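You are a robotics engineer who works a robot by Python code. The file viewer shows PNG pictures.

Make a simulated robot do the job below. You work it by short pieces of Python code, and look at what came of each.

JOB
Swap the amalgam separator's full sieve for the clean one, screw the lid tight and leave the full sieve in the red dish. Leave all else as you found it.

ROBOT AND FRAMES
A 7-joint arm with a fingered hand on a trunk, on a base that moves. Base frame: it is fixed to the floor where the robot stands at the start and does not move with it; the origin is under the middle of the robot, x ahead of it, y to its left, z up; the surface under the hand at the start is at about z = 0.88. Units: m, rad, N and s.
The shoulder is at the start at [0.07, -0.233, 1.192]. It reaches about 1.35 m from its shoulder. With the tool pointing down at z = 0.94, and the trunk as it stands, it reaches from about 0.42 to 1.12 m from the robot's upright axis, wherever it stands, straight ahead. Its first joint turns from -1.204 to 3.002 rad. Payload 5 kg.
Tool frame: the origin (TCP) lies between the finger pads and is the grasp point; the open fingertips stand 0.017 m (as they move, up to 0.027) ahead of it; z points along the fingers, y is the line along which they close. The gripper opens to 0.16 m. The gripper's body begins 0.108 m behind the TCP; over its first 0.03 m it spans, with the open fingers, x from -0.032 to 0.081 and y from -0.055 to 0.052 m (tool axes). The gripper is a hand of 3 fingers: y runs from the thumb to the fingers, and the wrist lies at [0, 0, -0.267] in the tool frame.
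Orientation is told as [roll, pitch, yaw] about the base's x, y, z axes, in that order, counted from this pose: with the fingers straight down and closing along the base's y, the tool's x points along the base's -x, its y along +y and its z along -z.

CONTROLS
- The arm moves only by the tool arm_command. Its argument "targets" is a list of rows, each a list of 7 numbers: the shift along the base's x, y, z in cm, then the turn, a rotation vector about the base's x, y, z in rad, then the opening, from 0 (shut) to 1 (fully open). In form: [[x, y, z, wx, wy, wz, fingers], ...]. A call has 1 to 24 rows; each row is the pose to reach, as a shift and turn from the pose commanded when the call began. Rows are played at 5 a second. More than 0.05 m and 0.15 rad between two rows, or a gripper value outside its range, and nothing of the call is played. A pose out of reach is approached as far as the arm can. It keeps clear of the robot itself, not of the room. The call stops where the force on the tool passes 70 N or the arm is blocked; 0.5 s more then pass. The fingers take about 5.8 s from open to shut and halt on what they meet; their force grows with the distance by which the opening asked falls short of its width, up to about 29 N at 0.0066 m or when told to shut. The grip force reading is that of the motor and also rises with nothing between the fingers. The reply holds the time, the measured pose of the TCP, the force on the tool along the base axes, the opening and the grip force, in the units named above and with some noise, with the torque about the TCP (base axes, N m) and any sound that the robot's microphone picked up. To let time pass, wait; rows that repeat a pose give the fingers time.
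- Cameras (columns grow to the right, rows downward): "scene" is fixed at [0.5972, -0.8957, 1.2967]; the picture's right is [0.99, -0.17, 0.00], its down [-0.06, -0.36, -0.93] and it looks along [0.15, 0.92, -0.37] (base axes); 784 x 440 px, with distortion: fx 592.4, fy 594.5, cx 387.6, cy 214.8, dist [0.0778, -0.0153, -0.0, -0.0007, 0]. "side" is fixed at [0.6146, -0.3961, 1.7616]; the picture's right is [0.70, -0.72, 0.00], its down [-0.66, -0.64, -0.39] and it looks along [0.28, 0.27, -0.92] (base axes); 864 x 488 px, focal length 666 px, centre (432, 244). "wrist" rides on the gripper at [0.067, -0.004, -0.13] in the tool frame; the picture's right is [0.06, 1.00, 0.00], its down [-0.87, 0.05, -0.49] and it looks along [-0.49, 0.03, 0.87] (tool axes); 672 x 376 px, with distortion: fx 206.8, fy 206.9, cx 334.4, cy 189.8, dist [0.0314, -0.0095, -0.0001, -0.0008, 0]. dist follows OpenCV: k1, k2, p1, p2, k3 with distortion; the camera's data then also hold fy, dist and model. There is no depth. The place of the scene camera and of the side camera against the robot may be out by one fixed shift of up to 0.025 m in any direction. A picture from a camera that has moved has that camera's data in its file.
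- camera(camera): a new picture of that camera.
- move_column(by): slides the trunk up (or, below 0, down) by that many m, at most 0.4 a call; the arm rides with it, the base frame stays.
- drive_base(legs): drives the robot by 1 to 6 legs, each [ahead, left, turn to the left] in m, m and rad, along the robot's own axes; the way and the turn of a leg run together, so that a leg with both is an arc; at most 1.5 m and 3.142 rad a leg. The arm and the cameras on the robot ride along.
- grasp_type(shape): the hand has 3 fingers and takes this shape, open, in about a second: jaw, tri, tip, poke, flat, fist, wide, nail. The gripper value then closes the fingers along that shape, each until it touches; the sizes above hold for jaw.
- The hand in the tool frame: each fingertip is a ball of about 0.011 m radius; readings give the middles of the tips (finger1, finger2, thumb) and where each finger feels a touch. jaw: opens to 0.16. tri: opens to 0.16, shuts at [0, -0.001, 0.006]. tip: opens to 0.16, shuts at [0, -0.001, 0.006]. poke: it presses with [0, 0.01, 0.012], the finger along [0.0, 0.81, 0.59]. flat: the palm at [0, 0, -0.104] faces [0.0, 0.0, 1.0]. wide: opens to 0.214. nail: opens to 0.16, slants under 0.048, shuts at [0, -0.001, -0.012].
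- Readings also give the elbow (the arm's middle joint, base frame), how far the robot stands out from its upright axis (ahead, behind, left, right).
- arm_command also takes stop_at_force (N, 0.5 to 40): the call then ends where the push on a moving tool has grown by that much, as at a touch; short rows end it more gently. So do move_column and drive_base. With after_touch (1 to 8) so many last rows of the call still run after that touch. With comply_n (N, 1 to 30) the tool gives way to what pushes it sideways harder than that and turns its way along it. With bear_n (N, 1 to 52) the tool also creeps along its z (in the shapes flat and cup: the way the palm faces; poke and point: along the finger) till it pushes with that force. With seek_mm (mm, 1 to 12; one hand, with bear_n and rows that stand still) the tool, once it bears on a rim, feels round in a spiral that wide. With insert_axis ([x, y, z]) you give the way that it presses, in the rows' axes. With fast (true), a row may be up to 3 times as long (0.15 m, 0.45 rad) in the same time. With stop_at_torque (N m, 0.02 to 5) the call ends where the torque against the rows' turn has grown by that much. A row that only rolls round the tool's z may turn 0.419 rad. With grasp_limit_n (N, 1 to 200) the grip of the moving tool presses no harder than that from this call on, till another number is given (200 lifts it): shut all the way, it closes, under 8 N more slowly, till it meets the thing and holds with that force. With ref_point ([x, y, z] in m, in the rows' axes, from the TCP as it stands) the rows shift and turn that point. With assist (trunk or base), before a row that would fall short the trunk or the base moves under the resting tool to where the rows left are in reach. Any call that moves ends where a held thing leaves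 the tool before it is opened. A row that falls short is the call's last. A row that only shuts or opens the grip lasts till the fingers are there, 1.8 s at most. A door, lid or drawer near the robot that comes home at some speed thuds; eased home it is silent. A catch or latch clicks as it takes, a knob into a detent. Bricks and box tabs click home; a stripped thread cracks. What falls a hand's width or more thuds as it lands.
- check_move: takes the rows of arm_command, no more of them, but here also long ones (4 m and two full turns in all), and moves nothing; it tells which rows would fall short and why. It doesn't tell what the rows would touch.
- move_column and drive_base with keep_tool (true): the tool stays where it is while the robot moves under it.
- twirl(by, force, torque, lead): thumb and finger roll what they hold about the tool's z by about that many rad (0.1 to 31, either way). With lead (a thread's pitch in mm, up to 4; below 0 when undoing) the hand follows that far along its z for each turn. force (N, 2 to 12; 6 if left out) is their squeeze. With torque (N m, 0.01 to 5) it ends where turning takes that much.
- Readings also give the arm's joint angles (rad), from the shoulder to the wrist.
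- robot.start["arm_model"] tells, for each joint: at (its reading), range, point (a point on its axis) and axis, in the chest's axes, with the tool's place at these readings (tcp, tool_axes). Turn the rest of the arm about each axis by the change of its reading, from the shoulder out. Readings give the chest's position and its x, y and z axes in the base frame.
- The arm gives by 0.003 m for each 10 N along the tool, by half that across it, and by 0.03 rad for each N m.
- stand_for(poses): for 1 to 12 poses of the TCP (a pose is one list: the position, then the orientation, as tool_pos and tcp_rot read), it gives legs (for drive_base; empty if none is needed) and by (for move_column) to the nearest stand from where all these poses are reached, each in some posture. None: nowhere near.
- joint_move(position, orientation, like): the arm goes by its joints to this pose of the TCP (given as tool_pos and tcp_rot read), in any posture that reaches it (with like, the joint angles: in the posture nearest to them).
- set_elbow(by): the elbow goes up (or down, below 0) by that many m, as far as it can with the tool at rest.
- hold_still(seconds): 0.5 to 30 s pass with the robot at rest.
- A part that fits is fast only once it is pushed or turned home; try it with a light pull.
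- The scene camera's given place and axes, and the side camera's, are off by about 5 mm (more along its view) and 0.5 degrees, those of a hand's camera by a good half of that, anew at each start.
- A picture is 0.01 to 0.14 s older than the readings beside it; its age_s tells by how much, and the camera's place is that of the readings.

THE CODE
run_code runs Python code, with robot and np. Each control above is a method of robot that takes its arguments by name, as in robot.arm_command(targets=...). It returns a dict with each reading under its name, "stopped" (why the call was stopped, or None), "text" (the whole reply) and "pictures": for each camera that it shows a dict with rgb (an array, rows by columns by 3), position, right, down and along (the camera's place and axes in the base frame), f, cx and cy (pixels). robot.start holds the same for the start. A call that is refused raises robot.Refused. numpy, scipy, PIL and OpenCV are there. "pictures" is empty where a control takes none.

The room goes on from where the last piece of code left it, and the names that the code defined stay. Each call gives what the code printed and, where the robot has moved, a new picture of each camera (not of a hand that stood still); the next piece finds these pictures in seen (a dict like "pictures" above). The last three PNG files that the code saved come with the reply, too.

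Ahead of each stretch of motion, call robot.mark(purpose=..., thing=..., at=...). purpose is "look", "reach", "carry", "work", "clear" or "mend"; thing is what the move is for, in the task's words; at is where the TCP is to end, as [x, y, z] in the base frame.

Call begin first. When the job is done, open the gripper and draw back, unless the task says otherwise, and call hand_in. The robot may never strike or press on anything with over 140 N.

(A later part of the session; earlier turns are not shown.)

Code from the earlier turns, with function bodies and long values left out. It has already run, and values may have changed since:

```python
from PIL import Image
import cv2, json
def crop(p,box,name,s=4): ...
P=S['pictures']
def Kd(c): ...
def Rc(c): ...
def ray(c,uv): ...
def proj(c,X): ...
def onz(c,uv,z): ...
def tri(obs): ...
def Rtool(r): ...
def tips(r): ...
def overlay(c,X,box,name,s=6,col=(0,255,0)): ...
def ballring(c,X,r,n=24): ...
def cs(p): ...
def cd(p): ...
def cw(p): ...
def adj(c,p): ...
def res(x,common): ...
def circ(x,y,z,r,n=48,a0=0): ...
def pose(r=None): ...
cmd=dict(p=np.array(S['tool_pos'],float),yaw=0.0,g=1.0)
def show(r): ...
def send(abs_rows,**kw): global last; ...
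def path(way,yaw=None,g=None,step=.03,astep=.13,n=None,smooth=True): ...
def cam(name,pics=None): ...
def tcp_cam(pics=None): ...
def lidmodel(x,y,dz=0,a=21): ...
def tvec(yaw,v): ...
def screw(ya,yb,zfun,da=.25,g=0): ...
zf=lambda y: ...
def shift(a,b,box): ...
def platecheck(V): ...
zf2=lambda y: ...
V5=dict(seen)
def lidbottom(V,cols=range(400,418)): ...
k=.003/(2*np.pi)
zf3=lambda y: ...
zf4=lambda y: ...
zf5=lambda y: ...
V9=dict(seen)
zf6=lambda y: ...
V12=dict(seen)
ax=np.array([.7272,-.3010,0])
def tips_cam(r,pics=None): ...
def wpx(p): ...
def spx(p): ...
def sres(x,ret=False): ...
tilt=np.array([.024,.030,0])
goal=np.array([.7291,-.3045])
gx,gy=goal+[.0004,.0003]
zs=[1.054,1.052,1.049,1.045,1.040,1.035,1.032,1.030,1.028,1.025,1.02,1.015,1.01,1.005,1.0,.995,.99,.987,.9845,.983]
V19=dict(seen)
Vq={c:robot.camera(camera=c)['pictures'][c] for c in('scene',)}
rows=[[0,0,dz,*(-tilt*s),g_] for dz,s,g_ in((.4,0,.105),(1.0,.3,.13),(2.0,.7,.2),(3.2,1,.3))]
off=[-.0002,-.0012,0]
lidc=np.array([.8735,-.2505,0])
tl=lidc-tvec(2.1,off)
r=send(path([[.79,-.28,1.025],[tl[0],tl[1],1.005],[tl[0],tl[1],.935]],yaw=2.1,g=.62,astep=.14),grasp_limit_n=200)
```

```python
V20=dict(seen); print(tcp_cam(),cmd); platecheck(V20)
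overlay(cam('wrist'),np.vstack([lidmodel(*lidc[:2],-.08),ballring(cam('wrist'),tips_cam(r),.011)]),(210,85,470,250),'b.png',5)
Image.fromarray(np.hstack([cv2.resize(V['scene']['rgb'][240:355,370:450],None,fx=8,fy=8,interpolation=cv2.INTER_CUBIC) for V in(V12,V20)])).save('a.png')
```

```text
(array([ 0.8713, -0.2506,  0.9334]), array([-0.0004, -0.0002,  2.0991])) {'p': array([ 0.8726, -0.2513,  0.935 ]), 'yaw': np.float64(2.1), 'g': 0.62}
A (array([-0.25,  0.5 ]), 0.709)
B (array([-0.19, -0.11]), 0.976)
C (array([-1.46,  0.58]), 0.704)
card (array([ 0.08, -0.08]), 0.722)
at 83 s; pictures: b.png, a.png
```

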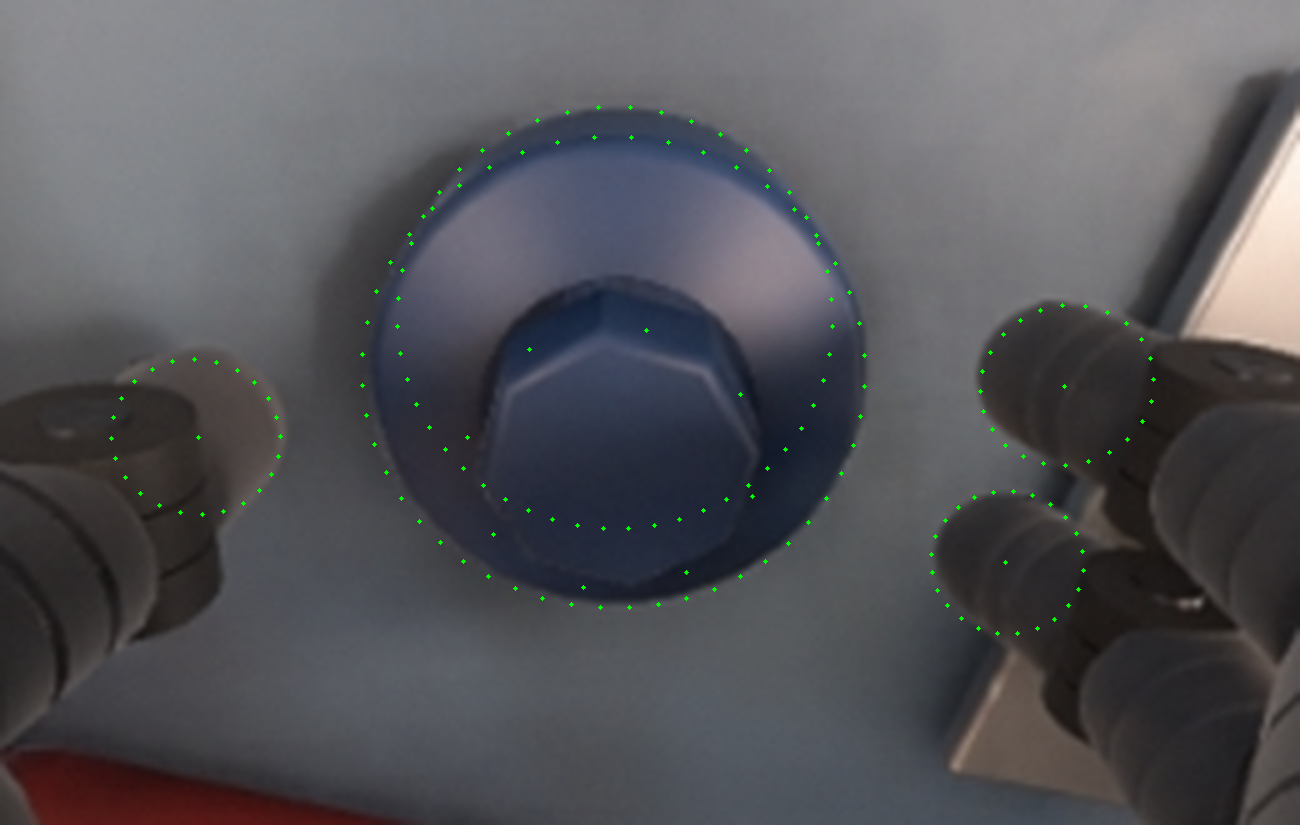

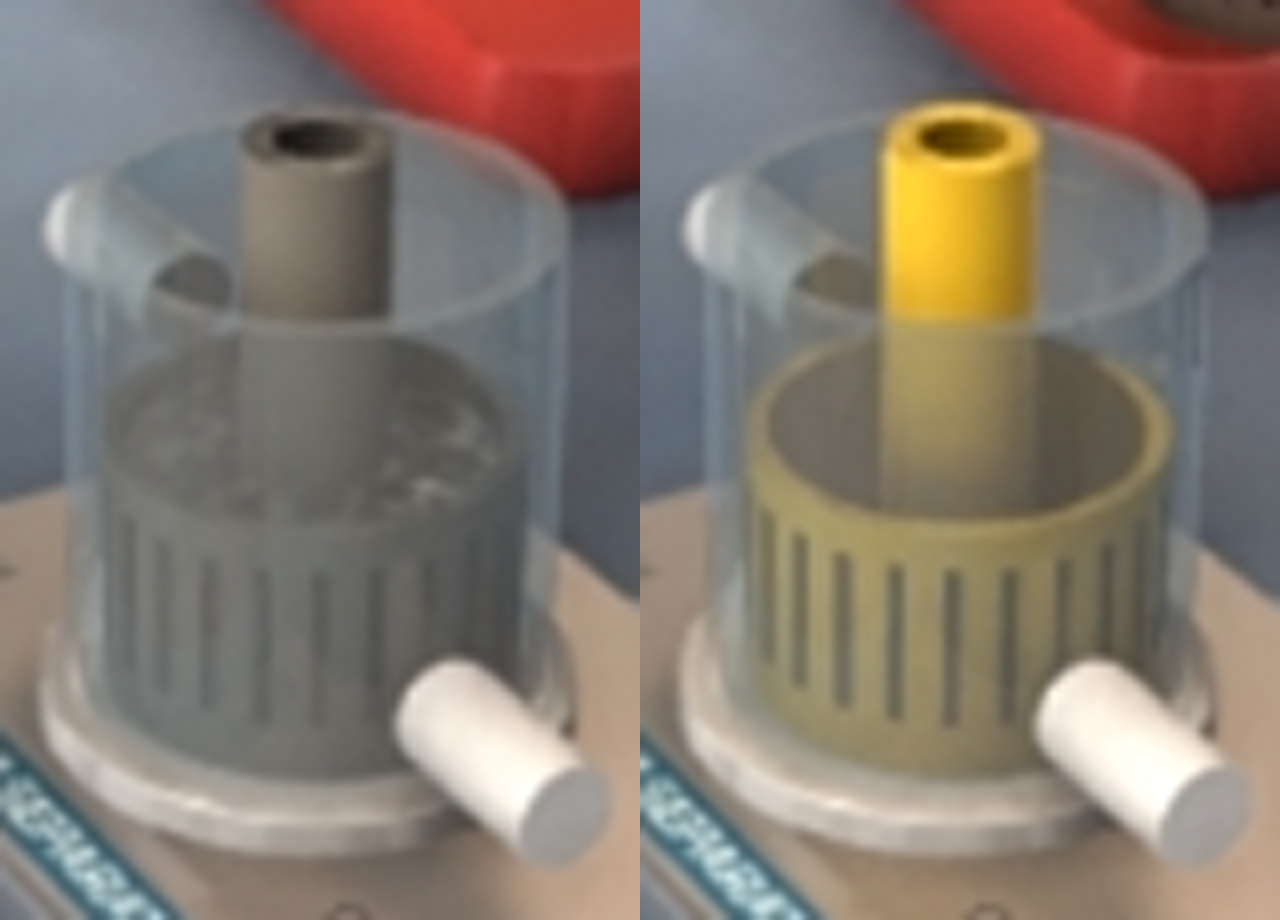

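```python
q=np.array([tl[0],tl[1],.9025])
r=send(path([q],g=.56,n=4)+[[*q,2.1,0]]*3); show(r)
assert .066<r['gripper_width']<.078 and r['grip_force']>20
ft=np.array(r['fingertips']); cy=((ft[0,1]+ft[1,1])/2+ft[2,1])/2+.0013; print('cy',cy)
off=[-.0002,cy,0]; tb=ax-tvec(3.9,off)
robot.mark(purpose='carry',thing='separator lid',at=[tb[0],tb[1],.988])
r=send(path([[q[0],q[1],.985],[.80,-.276,1.04],[tb[0],tb[1],1.04],[tb[0],tb[1],1.004]],yaw=3.9,astep=.14)); show(r)
```

```text
t: 85.7
tool_pos: [0.8723, -0.2519, 0.9008]
tcp_rot: [0.002, -0.002, 2.099]
contact_force: [0.1, -0.2, 0.1]
mean force: [0.13, -0.15, -0.32]
ft_torque: [0.0, 0.02, -0.01]
gripper_width: 0.072
grip_force: 29.3
shape: jaw
fingertips: [[0.014, 0.0471, 0.006], [-0.0154, 0.0471, 0.0054], [-0.0005, -0.0481, 0.0044]]
touch: [[0.014, 0.04, 0.0058], [-0.0129, 0.0391, 0.0057], [0.0009, -0.038, 0.005]]
joints [2.037, 0.522, -2.232, 1.532, -1.171, 0.41, -1.14] stopped None
cy 0.000800000000000003
t: 89.6
tool_pos: [0.7257, -0.3014, 1.0048]
tcp_rot: [-0.002, 0.003, -2.382]
contact_force: [-0.4, 0.4, -0.9]
ft_torque: [-0.01, -0.03, 0.03]
gripper_width: 0.0718
grip_force: 29.0
shape: jaw
fingertips: [[0.014, 0.0471, 0.006], [-0.0154, 0.0471, 0.0054], [-0.0005, -0.0481, 0.0044]]
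touch: [[0.0142, 0.0397, 0.0068], [-0.0131, 0.0394, 0.0055], [0.0012, -0.0388, 0.0044]]
joints [2.335, 0.71, -2.313, 1.92, -1.199, 0.45, -2.817] stopped None
at 90 s; pictures: scene, wrist, side
```

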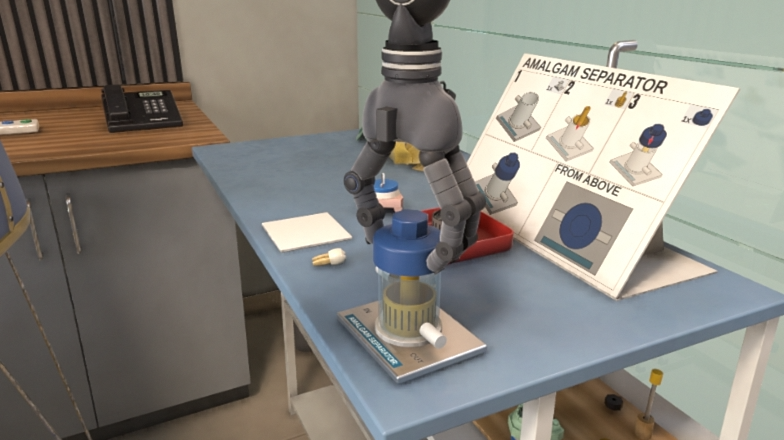

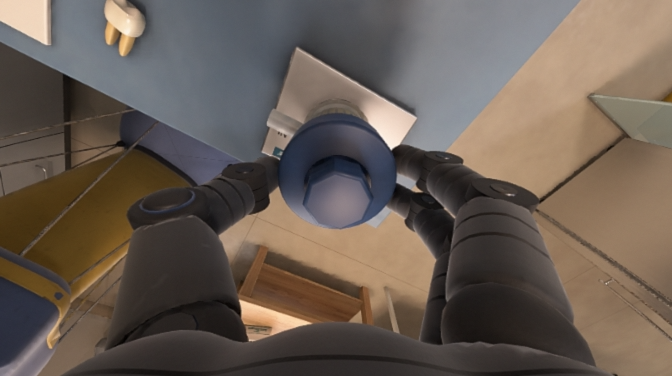

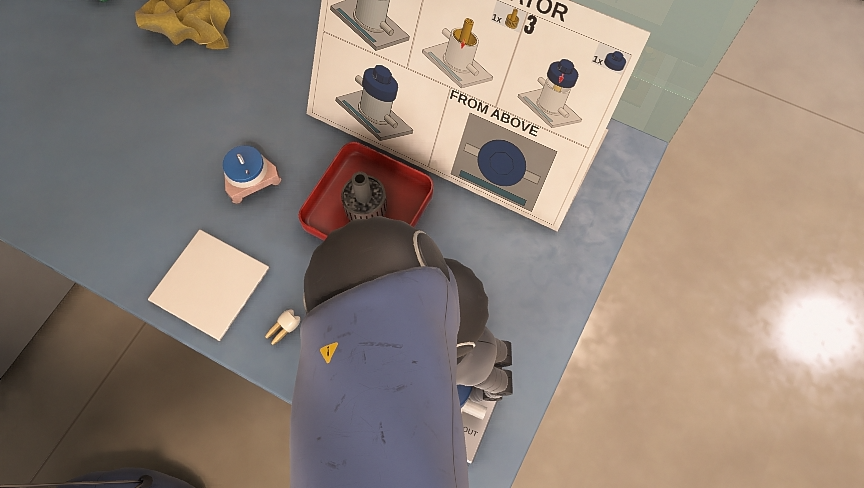

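```python
V21=dict(seen); r21=r; print(tcp_cam(),cmd)
dz=1.004-.9025-.08
overlay(cam('scene'),np.vstack([lidmodel(.7276,-.3003,dz),circ(.7276,-.3003,.9725,.036)]),(340,185,480,325),'a.png',8)
overlay(cam('wrist'),np.vstack([lidmodel(.7276,-.3003,dz),circ(.7276,-.3003,.9725,.036),circ(.7276,-.3003,.892,.041)]),(250,70,420,250),'b.png',6)
Image.fromarray(np.hstack([cv2.resize(V['wrist']['rgb'][80:245,260:410],None,fx=4,fy=4,interpolation=cv2.INTER_CUBIC) for V in(V5,V9,V21)])).save('c.png')
```

```text
(array([ 0.7257, -0.3001,  1.0032]), array([-0.002 ,  0.0036, -2.3845])) {'p': array([ 0.7268, -0.3003,  1.004 ]), 'yaw': np.float64(3.9), 'g': 0}
at 90 s; pictures: a.png, b.png, c.png
```

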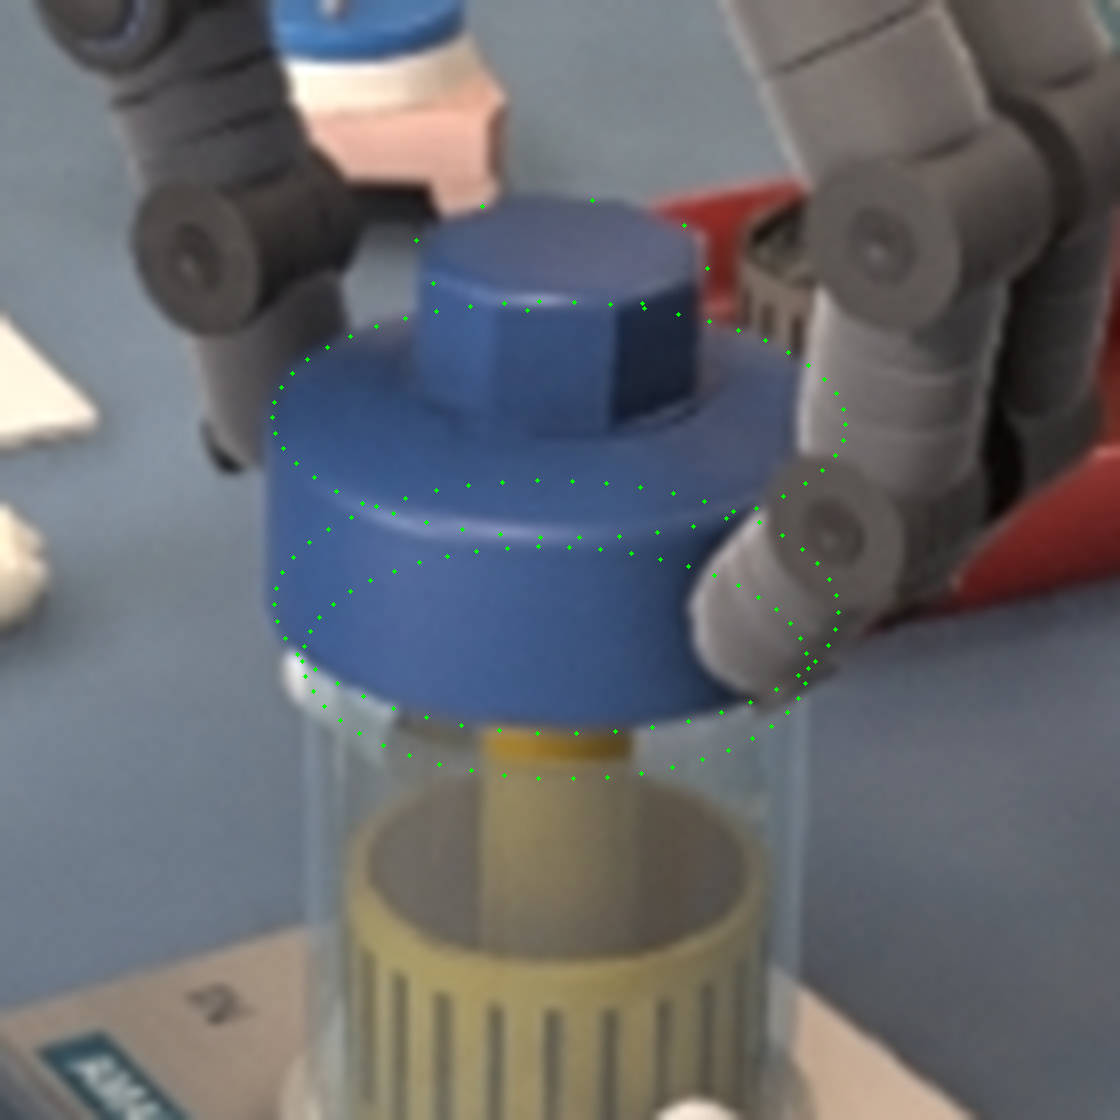

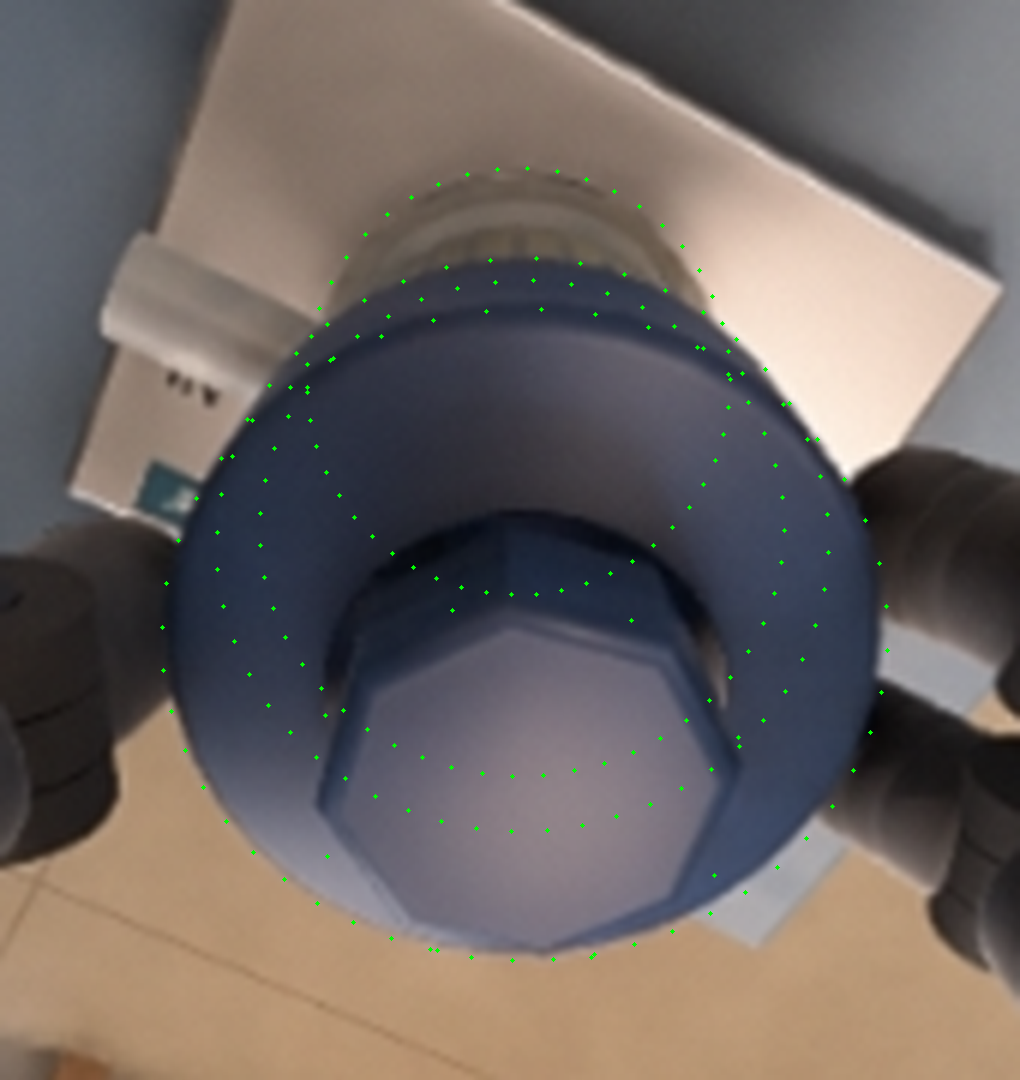

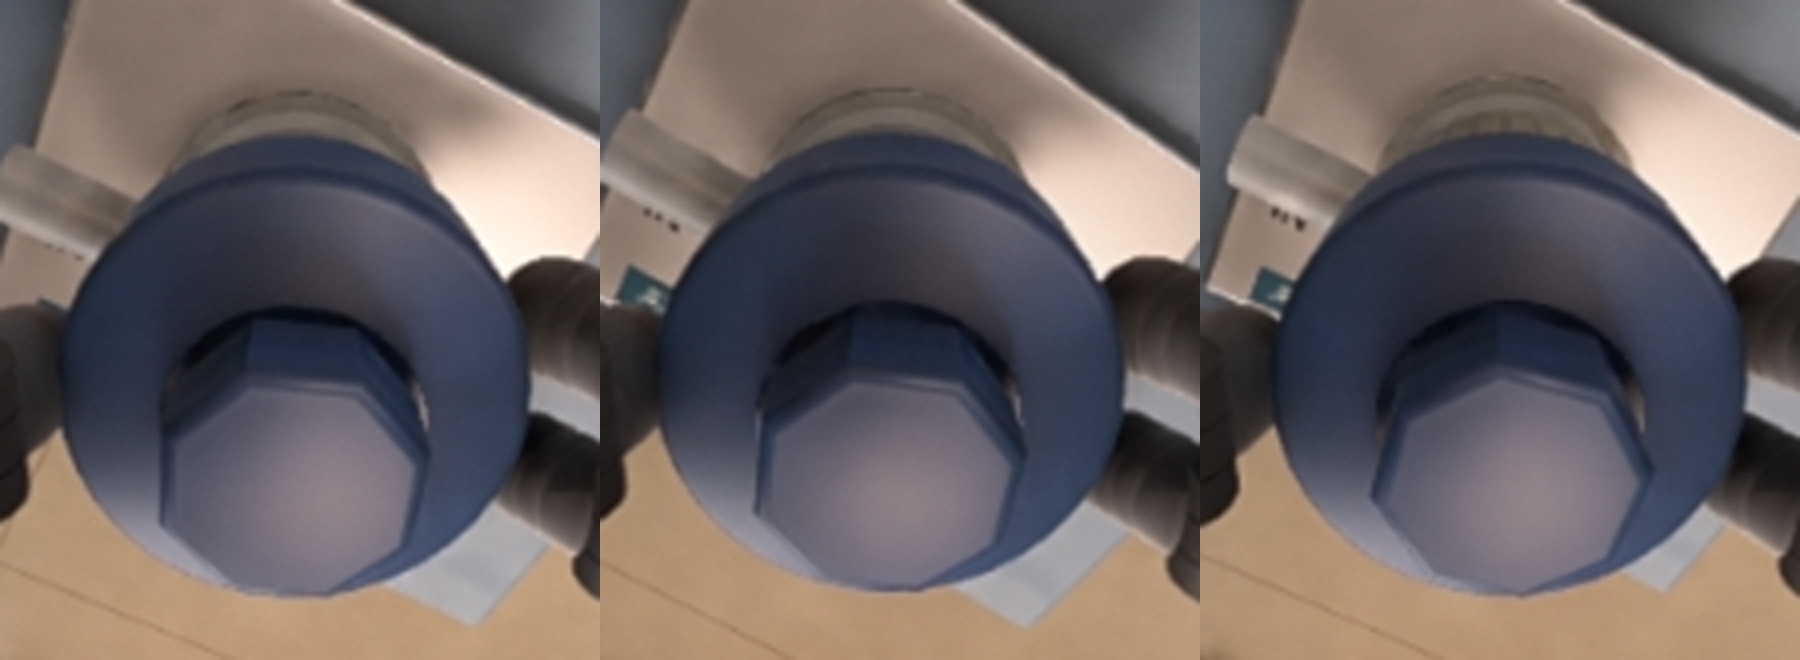

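```python
lx,ly=cmd['p'][:2]+[.0005,-.0001]
r=send([[lx,ly,z,3.9,0] for z in (1.0,.997,.9945,.992,.990,.9885,.987,.9855,.984,.9825)],stop_at_force=4); print(r['text'])
Vq={c:robot.camera(camera=c)['pictures'][c] for c in('wrist','scene')}; print(tcp_cam(Vq),(293.64-lidbottom(Vq))/.81)
```

```text
t: 91.5
tool_pos: [0.7269, -0.2995, 0.9886]
tcp_rot: [0.002, 0.003, -2.384]
contact_force: [-1.4, 1.5, -1.3]
ft_torque: [-0.07, -0.1, 0.0]
gripper_width: 0.0718
grip_force: 28.3
shape: jaw
fingertips: [[0.014, 0.0471, 0.006], [-0.0148, 0.0458, 0.0057], [-0.0005, -0.0481, 0.0044]]
touch: [[0.0139, 0.039, 0.0066], [-0.0127, 0.0382, 0.0058], [0.0004, -0.0397, 0.0049]]
joint angles: [2.313, 0.712, -2.313, 1.925, -1.187, 0.424, -2.808]
elbow: [0.4135, -0.5799, 1.4725]
joints allow a turn about the tool's z of: [5.76, -0.175]
trunk travel left (down, up): [-0.583, 0.357]
robot x, y, heading: [-0.0047, -0.001, -0.0]
stands out: [0.806, 0.28, 0.28, 0.685]
chest position: [0.0048, -0.0048, 1.1926]
chest axes: [[1.0, 0.0, -0.0041], [0.0, 1.0, 0.0042], [0.0041, -0.0042, 1.0]]
stopped in row 7: the force on the tool changed by as much as was asked; the commanded pose now lies on the row's line, as far along as the tool got
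(array([ 0.7261, -0.2998,  0.9872]), array([ 0.002 ,  0.0032, -2.3856])) 6.045023646486537
at 92 s; pictures: scene, wrist, side
```

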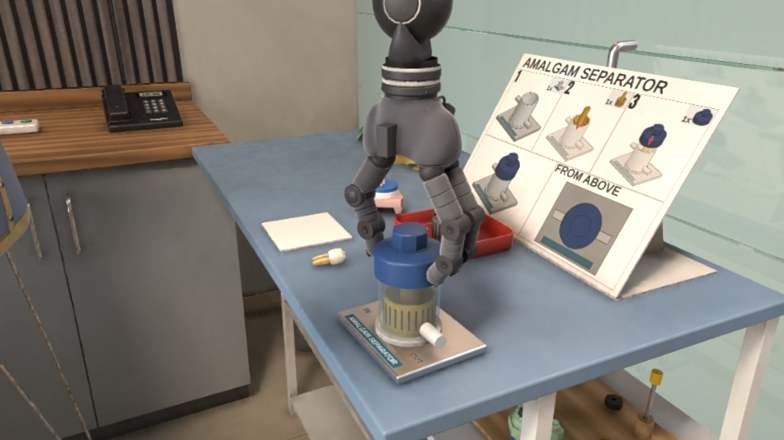

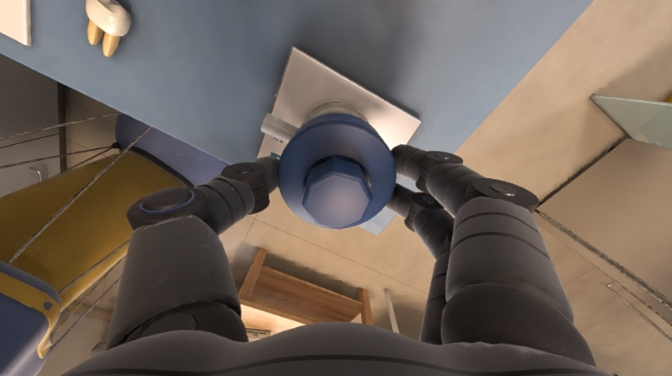

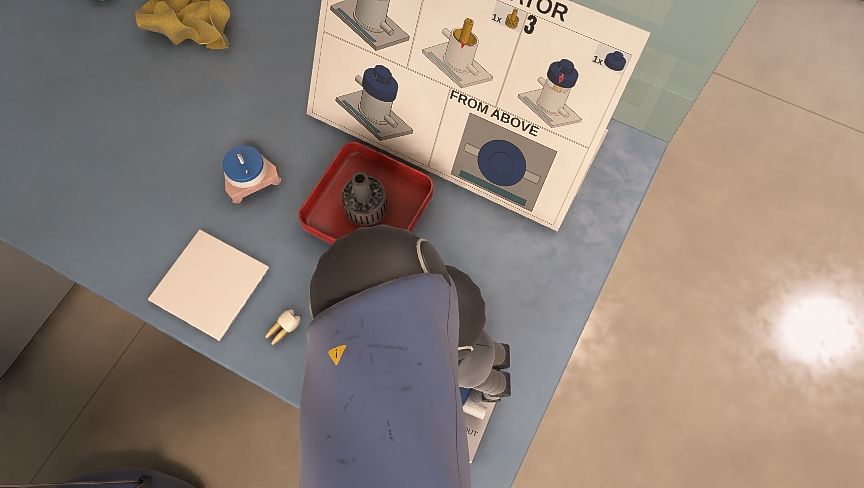

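```python
cmd['p']=np.array([lx,ly,.988]); cmd['yaw']=3.9
off=[-.0002,.0007,0]; axis=cmd['p']+[-.0002,.0002,0]+tvec(3.9,off)
robot.mark(purpose='work',thing='separator lid',at=[.727,-.301,.985])
zs1=lambda y:-(3.9-y)*k-.0015*np.clip((3.9-y)/.25,0,1)
r=send(screw(3.9,-1.57,zs1),stop_at_torque=.4); show(r)
Vq={c:robot.camera(camera=c)['pictures'][c] for c in('wrist','scene')}; print(tcp_cam(Vq),(293.64-lidbottom(Vq))/.81); platecheck(Vq)
```

```text
t: 96.3
tool_pos: [0.7261, -0.3004, 0.9856]
tcp_rot: [0.007, 0.005, -1.575]
contact_force: [2.3, -0.8, 1.9]
ft_torque: [0.0, -0.07, 0.02]
gripper_width: 0.0718
grip_force: 29.3
shape: jaw
fingertips: [[0.014, 0.0471, 0.006], [-0.0148, 0.0458, 0.0057], [0.0001, -0.0483, 0.0029]]
touch: [[0.0143, 0.0387, 0.0061], [-0.0139, 0.039, 0.0061], [0.001, -0.0393, 0.0049]]
joints [2.217, 0.768, -2.164, 1.916, -1.304, 0.375, 2.639] stopped None
(array([ 0.7253, -0.3016,  0.9853]), array([ 0.0031,  0.0044, -1.5769])) 3.3613894250248184
A (array([-0.48,  0.29]), 0.93)
B (array([-0.21, -0.03]), 0.981)
C (array([-0.59, -0.24]), 0.998)
card (array([ 0.06, -0.03]), 0.999)
at 96 s; pictures: scene, wrist, side
```

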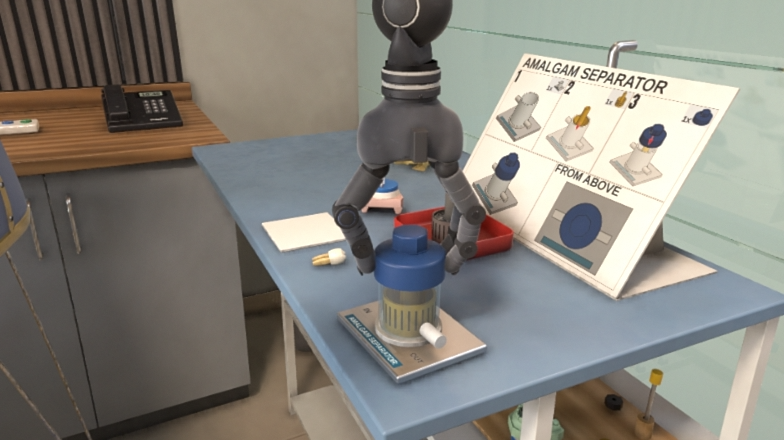

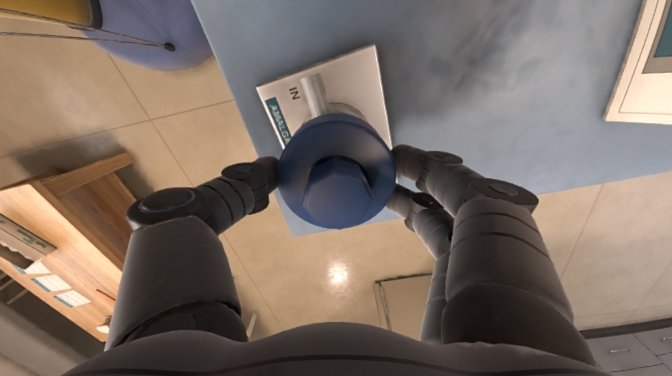

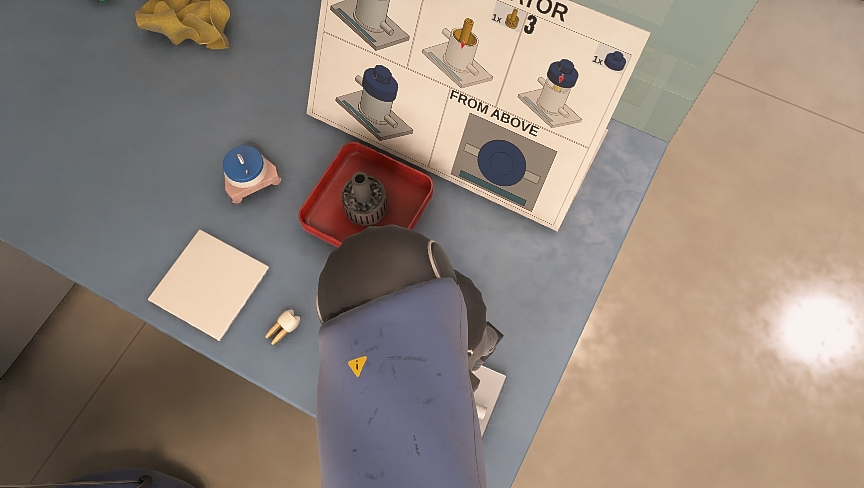

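```python
robot.mark(purpose='reach',thing='separator lid',at=[.727,-.301,.985])
p=cmd['p']+[.0003,0,.0006]
r=send([[*p,-1.57,0],[*p,-1.57,.6]]); assert r['gripper_width']>.088
axis=p+tvec(-1.57,off); off=[-.0002,.0005,0]
rows=screw(-1.57,3.9,lambda y:0,.39,.6); e=rows[-1][:4]
r=send(rows+[[*e,.6],[*e,0],[*e,0]]); show(r)
ft=np.array(r['fingertips']); cy=((ft[0,1]+ft[1,1])/2+ft[2,1])/2+.0013; print('cy',cy)
off=[-.0002,cy,0]; axis=cmd['p']+tvec(3.9,off)
robot.mark(purpose='work',thing='separator lid',at=[.727,-.301,.982])
r=send(screw(3.9,-1.57,zs1),stop_at_torque=.4); show(r)
Vq={c:robot.camera(camera=c)['pictures'][c] for c in('wrist','scene')}; print(tcp_cam(Vq),(293.64-lidbottom(Vq))/.81); platecheck(Vq)
```

```text
t: 102.4
tool_pos: [0.7264, -0.3004, 0.9834]
tcp_rot: [0.0, 0.0, -2.386]
contact_force: [-0.7, 0.7, 0.8]
mean force: [-0.37, 0.07, 0.15]
ft_torque: [0.0, -0.02, 0.01]
gripper_width: 0.0716
grip_force: 28.4
shape: jaw
fingertips: [[0.0147, 0.0469, 0.0055], [-0.0146, 0.0463, 0.0057], [0.0003, -0.0473, 0.0044]]
touch: [[0.0125, 0.0406, 0.0056], [-0.0117, 0.0394, 0.0063], [0.0019, -0.0394, 0.0052]]
joints [2.442, 0.593, -2.559, 1.943, -0.948, 0.496, -2.744] stopped None
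cy 0.0009500000000000003
t: 107.4
tool_pos: [0.7265, -0.3015, 0.9806]
tcp_rot: [0.002, 0.002, -1.58]
contact_force: [-1.3, 0.9, 4.1]
ft_torque: [0.03, -0.01, 0.02]
gripper_width: 0.0711
grip_force: 29.0
shape: jaw
fingertips: [[0.0159, 0.0477, 0.0065], [-0.0146, 0.0463, 0.0057], [0.0003, -0.0473, 0.0044]]
touch: [[0.012, 0.041, 0.0074], [-0.012, 0.0395, 0.0059], [0.0012, -0.0385, 0.0057]]
joints [2.18, 0.78, -2.119, 1.911, -1.337, 0.358, 2.635] stopped None
(array([ 0.7259, -0.3007,  0.9814]), array([ 0.0002,  0.0032, -1.5807])) 0.8402077436675914
A (array([-0.41,  0.31]), 0.896)
B (array([-0.22, -0.01]), 0.976)
C (array([-0.59, -0.23]), 0.998)
card (array([ 0.05, -0.  ]), 0.999)
at 107 s; pictures: scene, wrist, side
```

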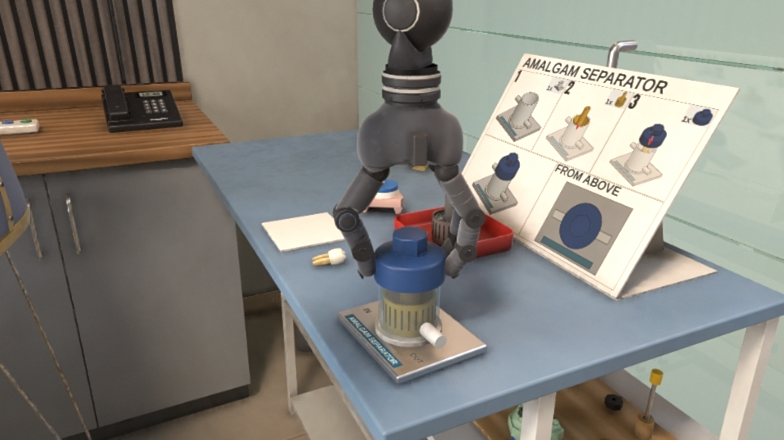

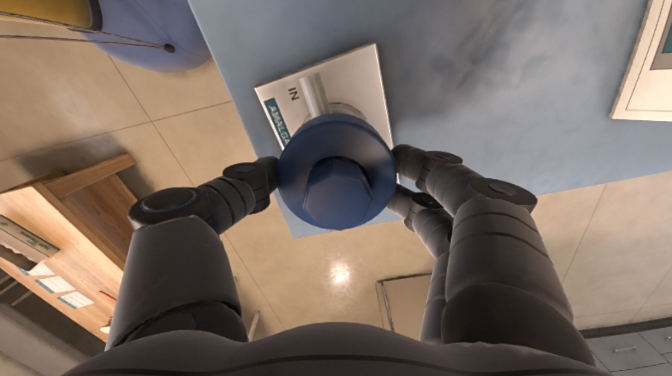

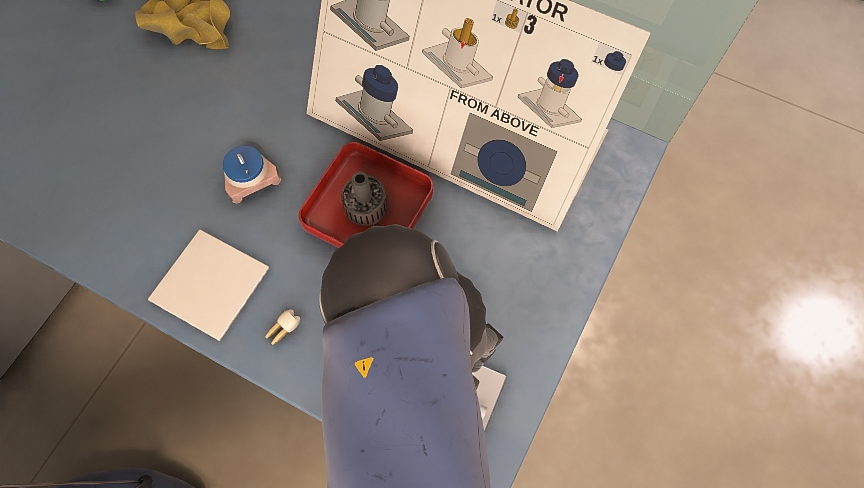

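```python
robot.mark(purpose='reach',thing='separator lid',at=[.727,-.301,.982])
p=cmd['p']+[0,0,.0015]
r=send([[*p,-1.57,0],[*p,-1.57,.6]]); assert r['gripper_width']>.088
axis=p+tvec(-1.57,off); ys=.9
rows=screw(-1.57,ys,lambda y:0,.39,.6); e=rows[-1][:4]
r=send(rows+[[*e,.6],[*e,0],[*e,0]]); show(r)
ft=np.array(r['fingertips']); cy=((ft[0,1]+ft[1,1])/2+ft[2,1])/2+.0013; print('cy',cy)
Vs={c:robot.camera(camera=c)['pictures'][c] for c in('wrist','scene')}
off=[-.0002,cy,0]; axis=cmd['p']+tvec(ys,off)
robot.mark(purpose='work',thing='separator lid',at=[.727,-.301,.981])
zs3=lambda y:-(ys-y)*k-.0035*np.clip((ys-y)/1.0,0,1)
r=send(screw(ys,ys-1.2,zs3,.2)+screw(ys-1.2,ys-2.1,zs3,.06),stop_at_torque=.6); print(r['text'])
Vq={c:robot.camera(camera=c)['pictures'][c] for c in('wrist','scene')}; print(tcp_cam(Vq),(293.64-lidbottom(Vq))/.81); platecheck(Vq)
```

```text
t: 112.2
tool_pos: [0.7274, -0.3019, 0.9815]
tcp_rot: [0.007, 0.001, 0.896]
contact_force: [0.7, -1.4, 0.6]
mean force: [-0.12, -0.05, -0.28]
ft_torque: [0.01, 0.03, -0.02]
gripper_width: 0.0718
grip_force: 29.3
shape: jaw
fingertips: [[0.015, 0.0473, 0.0061], [-0.0151, 0.0474, 0.0057], [0.0001, -0.047, 0.0056]]
touch: [[0.0129, 0.0391, 0.0058], [-0.0135, 0.0404, 0.0059], [-0.0004, -0.0393, 0.005]]
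joints [2.327, 0.695, -2.358, 1.92, -1.147, 0.436, 0.197] stopped None
cy 0.0014750000000000015
t: 115.9
tool_pos: [0.726, -0.3019, 0.9798]
tcp_rot: [-0.002, 0.002, -0.745]
contact_force: [-0.6, -0.9, 2.8]
ft_torque: [0.01, -0.03, 0.28]
gripper_width: 0.0718
grip_force: 28.6
shape: jaw
fingertips: [[0.0149, 0.0455, 0.0062], [-0.0151, 0.0474, 0.0057], [-0.0006, -0.0488, 0.0044]]
touch: [[0.0126, 0.0399, 0.0054], [-0.0144, 0.0397, 0.0059], [-0.0008, -0.0392, 0.0049]]
joint angles: [2.222, 0.759, -2.187, 1.915, -1.286, 0.379, 1.81]
elbow: [0.4234, -0.5976, 1.4343]
joints allow a turn about the tool's z of: [1.222, -4.887]
trunk travel left (down, up): [-0.583, 0.357]
robot x, y, heading: [-0.0047, -0.001, -0.0]
stands out: [0.805, 0.28, 0.28, 0.702]
chest position: [0.006, -0.0045, 1.1918]
chest axes: [[1.0, 0.0, -0.004], [0.0, 1.0, 0.0044], [0.004, -0.0044, 1.0]]
stopped in row 15: the torque grew by the amount asked; the commanded pose is now the measured one
(array([ 0.7256, -0.3027,  0.9791]), array([-0.0016,  0.0024, -0.7474])) -0.3362781688310075
A (array([-0.5 ,  0.22]), 0.926)
B (array([-0.28, -0.01]), 0.979)
C (array([-0.62, -0.2 ]), 0.998)
card (array([ 0.05, -0.02]), 0.999)
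at 116 s; pictures: scene, wrist, side
```

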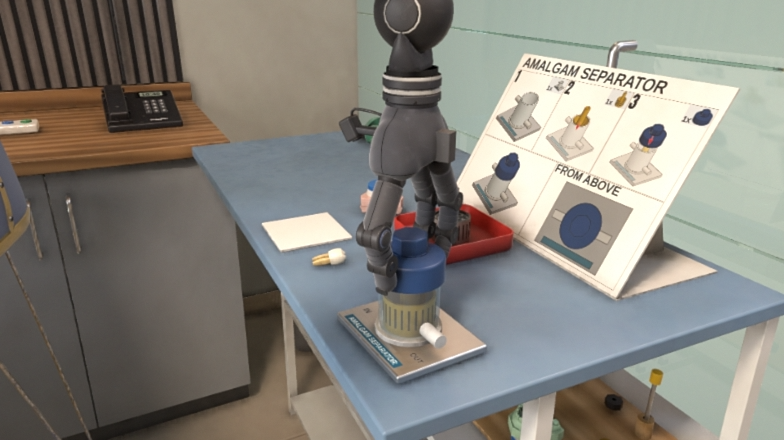

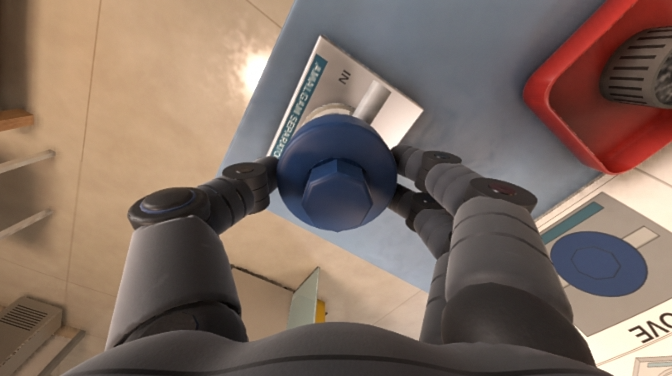

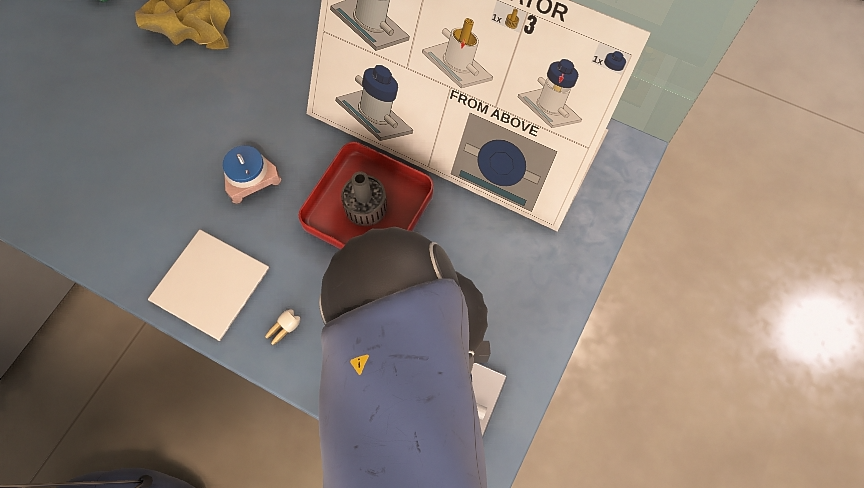

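```python
V22=dict(seen); ye=cmd['yaw']; axis=cmd['p']+tvec(ye,off)
r=send(screw(ye,ye-.2,lambda y:-.0015,.02),stop_at_torque=.55); print(r['text'])
Vq={c:robot.camera(camera=c)['pictures'][c] for c in('wrist','scene')}; print(tcp_cam(Vq)); platecheck(Vq)
Image.fromarray(np.hstack([cv2.resize(V['scene']['rgb'][215:355,365:455],None,fx=6,fy=6,interpolation=cv2.INTER_CUBIC) for V in(P,V22,Vq)])).save('a.png')
```

```text
t: 116.9
tool_pos: [0.726, -0.3017, 0.9797]
tcp_rot: [0.001, 0.003, -0.751]
contact_force: [0.4, -1.1, 2.9]
ft_torque: [0.03, -0.05, 0.36]
gripper_width: 0.0717
grip_force: 29.5
shape: jaw
fingertips: [[0.0149, 0.0455, 0.0062], [-0.0151, 0.0474, 0.0057], [-0.0006, -0.0488, 0.0044]]
touch: [[0.0137, 0.0391, 0.0061], [-0.0138, 0.0405, 0.0049], [-0.001, -0.0389, 0.0051]]
joint angles: [2.22, 0.759, -2.183, 1.915, -1.29, 0.377, 1.819]
elbow: [0.4245, -0.595, 1.4357]
joints allow a turn about the tool's z of: [1.222, -4.887]
trunk travel left (down, up): [-0.583, 0.357]
robot x, y, heading: [-0.0047, -0.001, -0.0]
stands out: [0.805, 0.28, 0.28, 0.702]
chest position: [0.006, -0.0045, 1.1918]
chest axes: [[1.0, 0.0, -0.004], [0.0, 1.0, 0.0043], [0.004, -0.0043, 1.0]]
stopped in row 3: the torque grew by the amount asked; the commanded pose is now the measured one
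(array([ 0.7257, -0.3016,  0.9801]), array([-0.0018,  0.0018, -0.7541]))
A (array([-0.43,  0.13]), 0.931)
B (array([-0.48, -0.07]), 0.97)
C (array([-0.62, -0.11]), 0.998)
card (array([ 0.05, -0.  ]), 0.999)
at 117 s; pictures: scene, wrist, side, a.png
```

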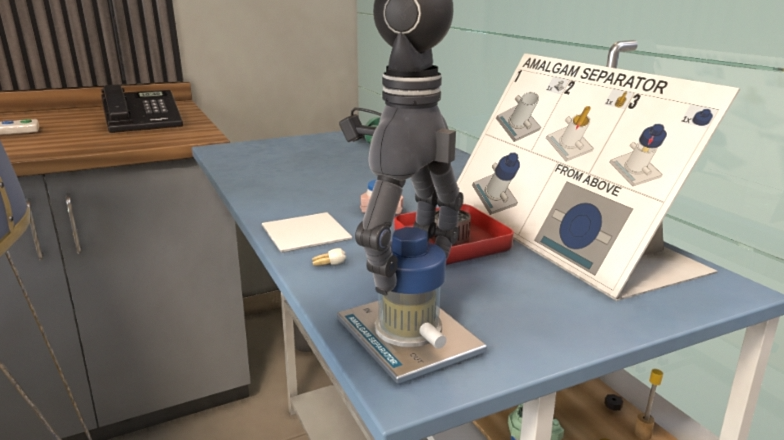

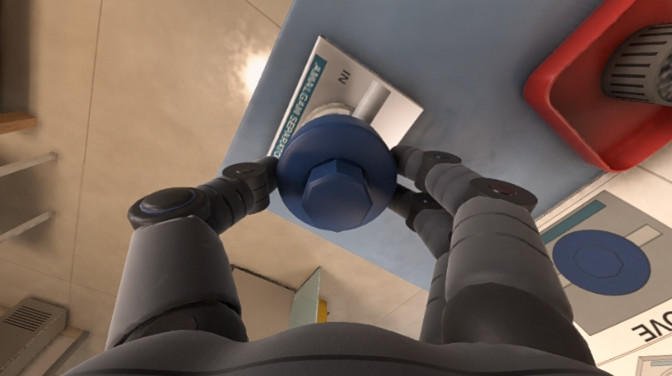

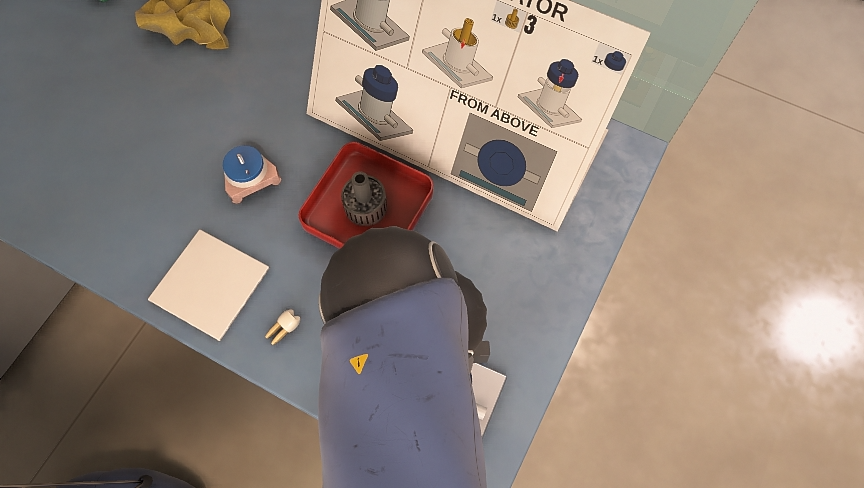

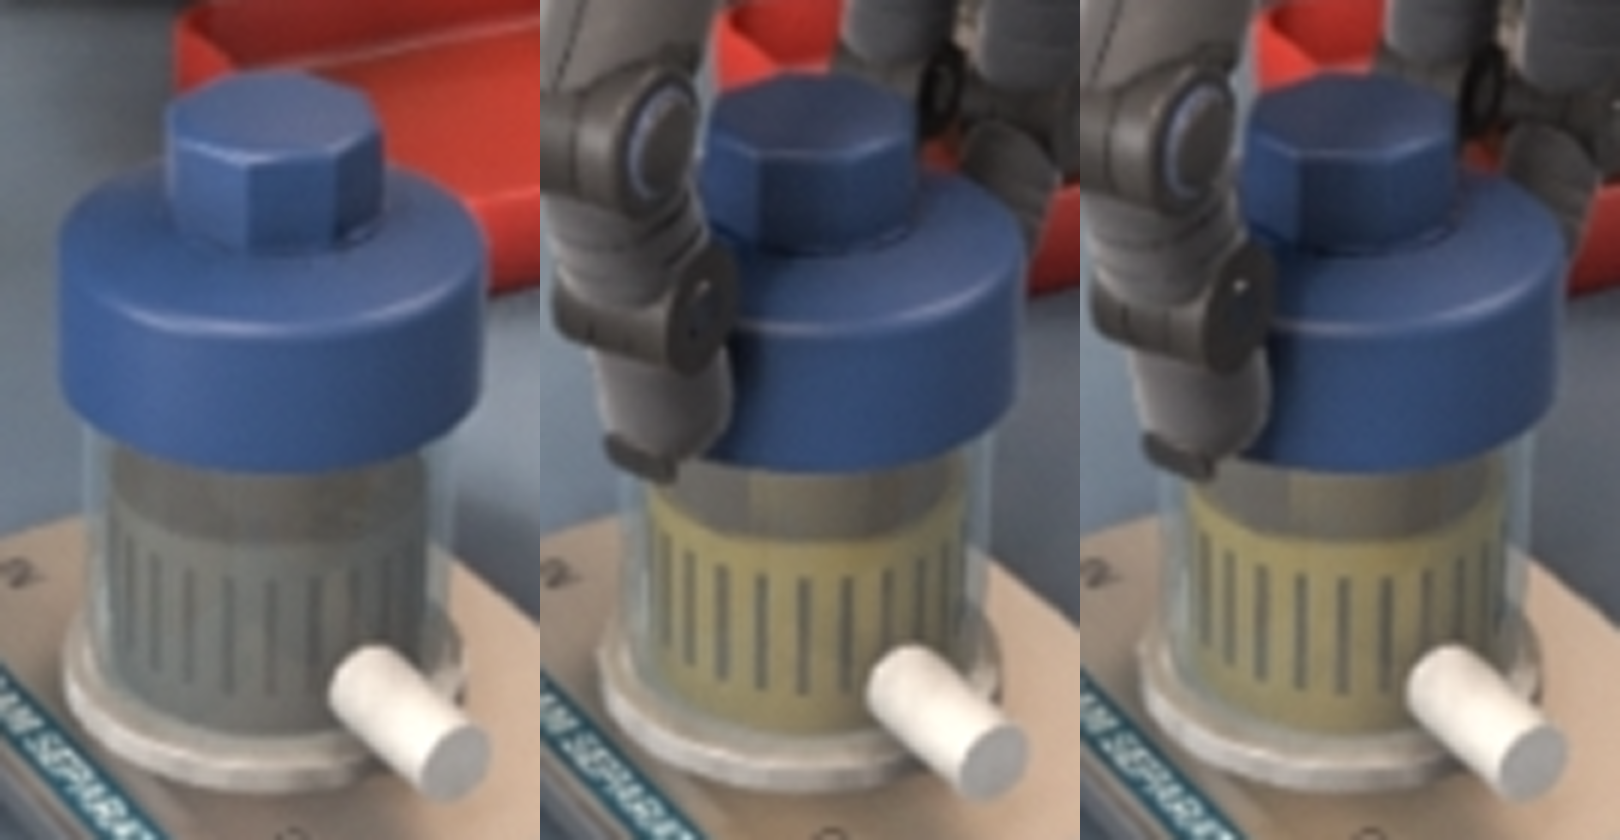

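```python
q=cmd['p'].copy()
robot.mark(purpose='clear',thing='separator lid',at=[.68,-.27,1.12])
r=send([[*q,cmd['yaw'],.6]]+path([[q[0],q[1],1.07],[.68,-.27,1.12]],g=.9)); show(r)
Vq={c:robot.camera(camera=c)['pictures'][c] for c in('scene',)}; platecheck(Vq); print((293.64-lidbottom(Vq))/.81)
Image.fromarray(np.hstack([cv2.resize(V['scene']['rgb'][110:390,250:540],None,fx=3,fy=3,interpolation=cv2.INTER_CUBIC) for V in(P,Vq)])).save('a.png')
```

```text
t: 119.8
tool_pos: [0.6809, -0.2709, 1.1211]
tcp_rot: [-0.001, 0.001, -0.764]
contact_force: [0.7, 1.0, -0.2]
ft_torque: [-0.03, 0.0, 0.03]
gripper_width: 0.1449
grip_force: 0.0
shape: jaw
fingertips: [[0.0151, 0.0822, 0.0069], [-0.0155, 0.0826, 0.0058], [0.0002, -0.0835, 0.0051]]
joints [2.485, 0.691, -2.232, 1.962, -1.314, 0.607, 1.881] stopped None
A (array([-0.51, -0.21]), 0.847)
B (array([-0.49, -0.15]), 0.975)
C (array([-0.58, -0.16]), 0.998)
card (array([0.01, 0.02]), 1.0)
0.1402615923733787
at 120 s; pictures: scene, wrist, side, a.png
```

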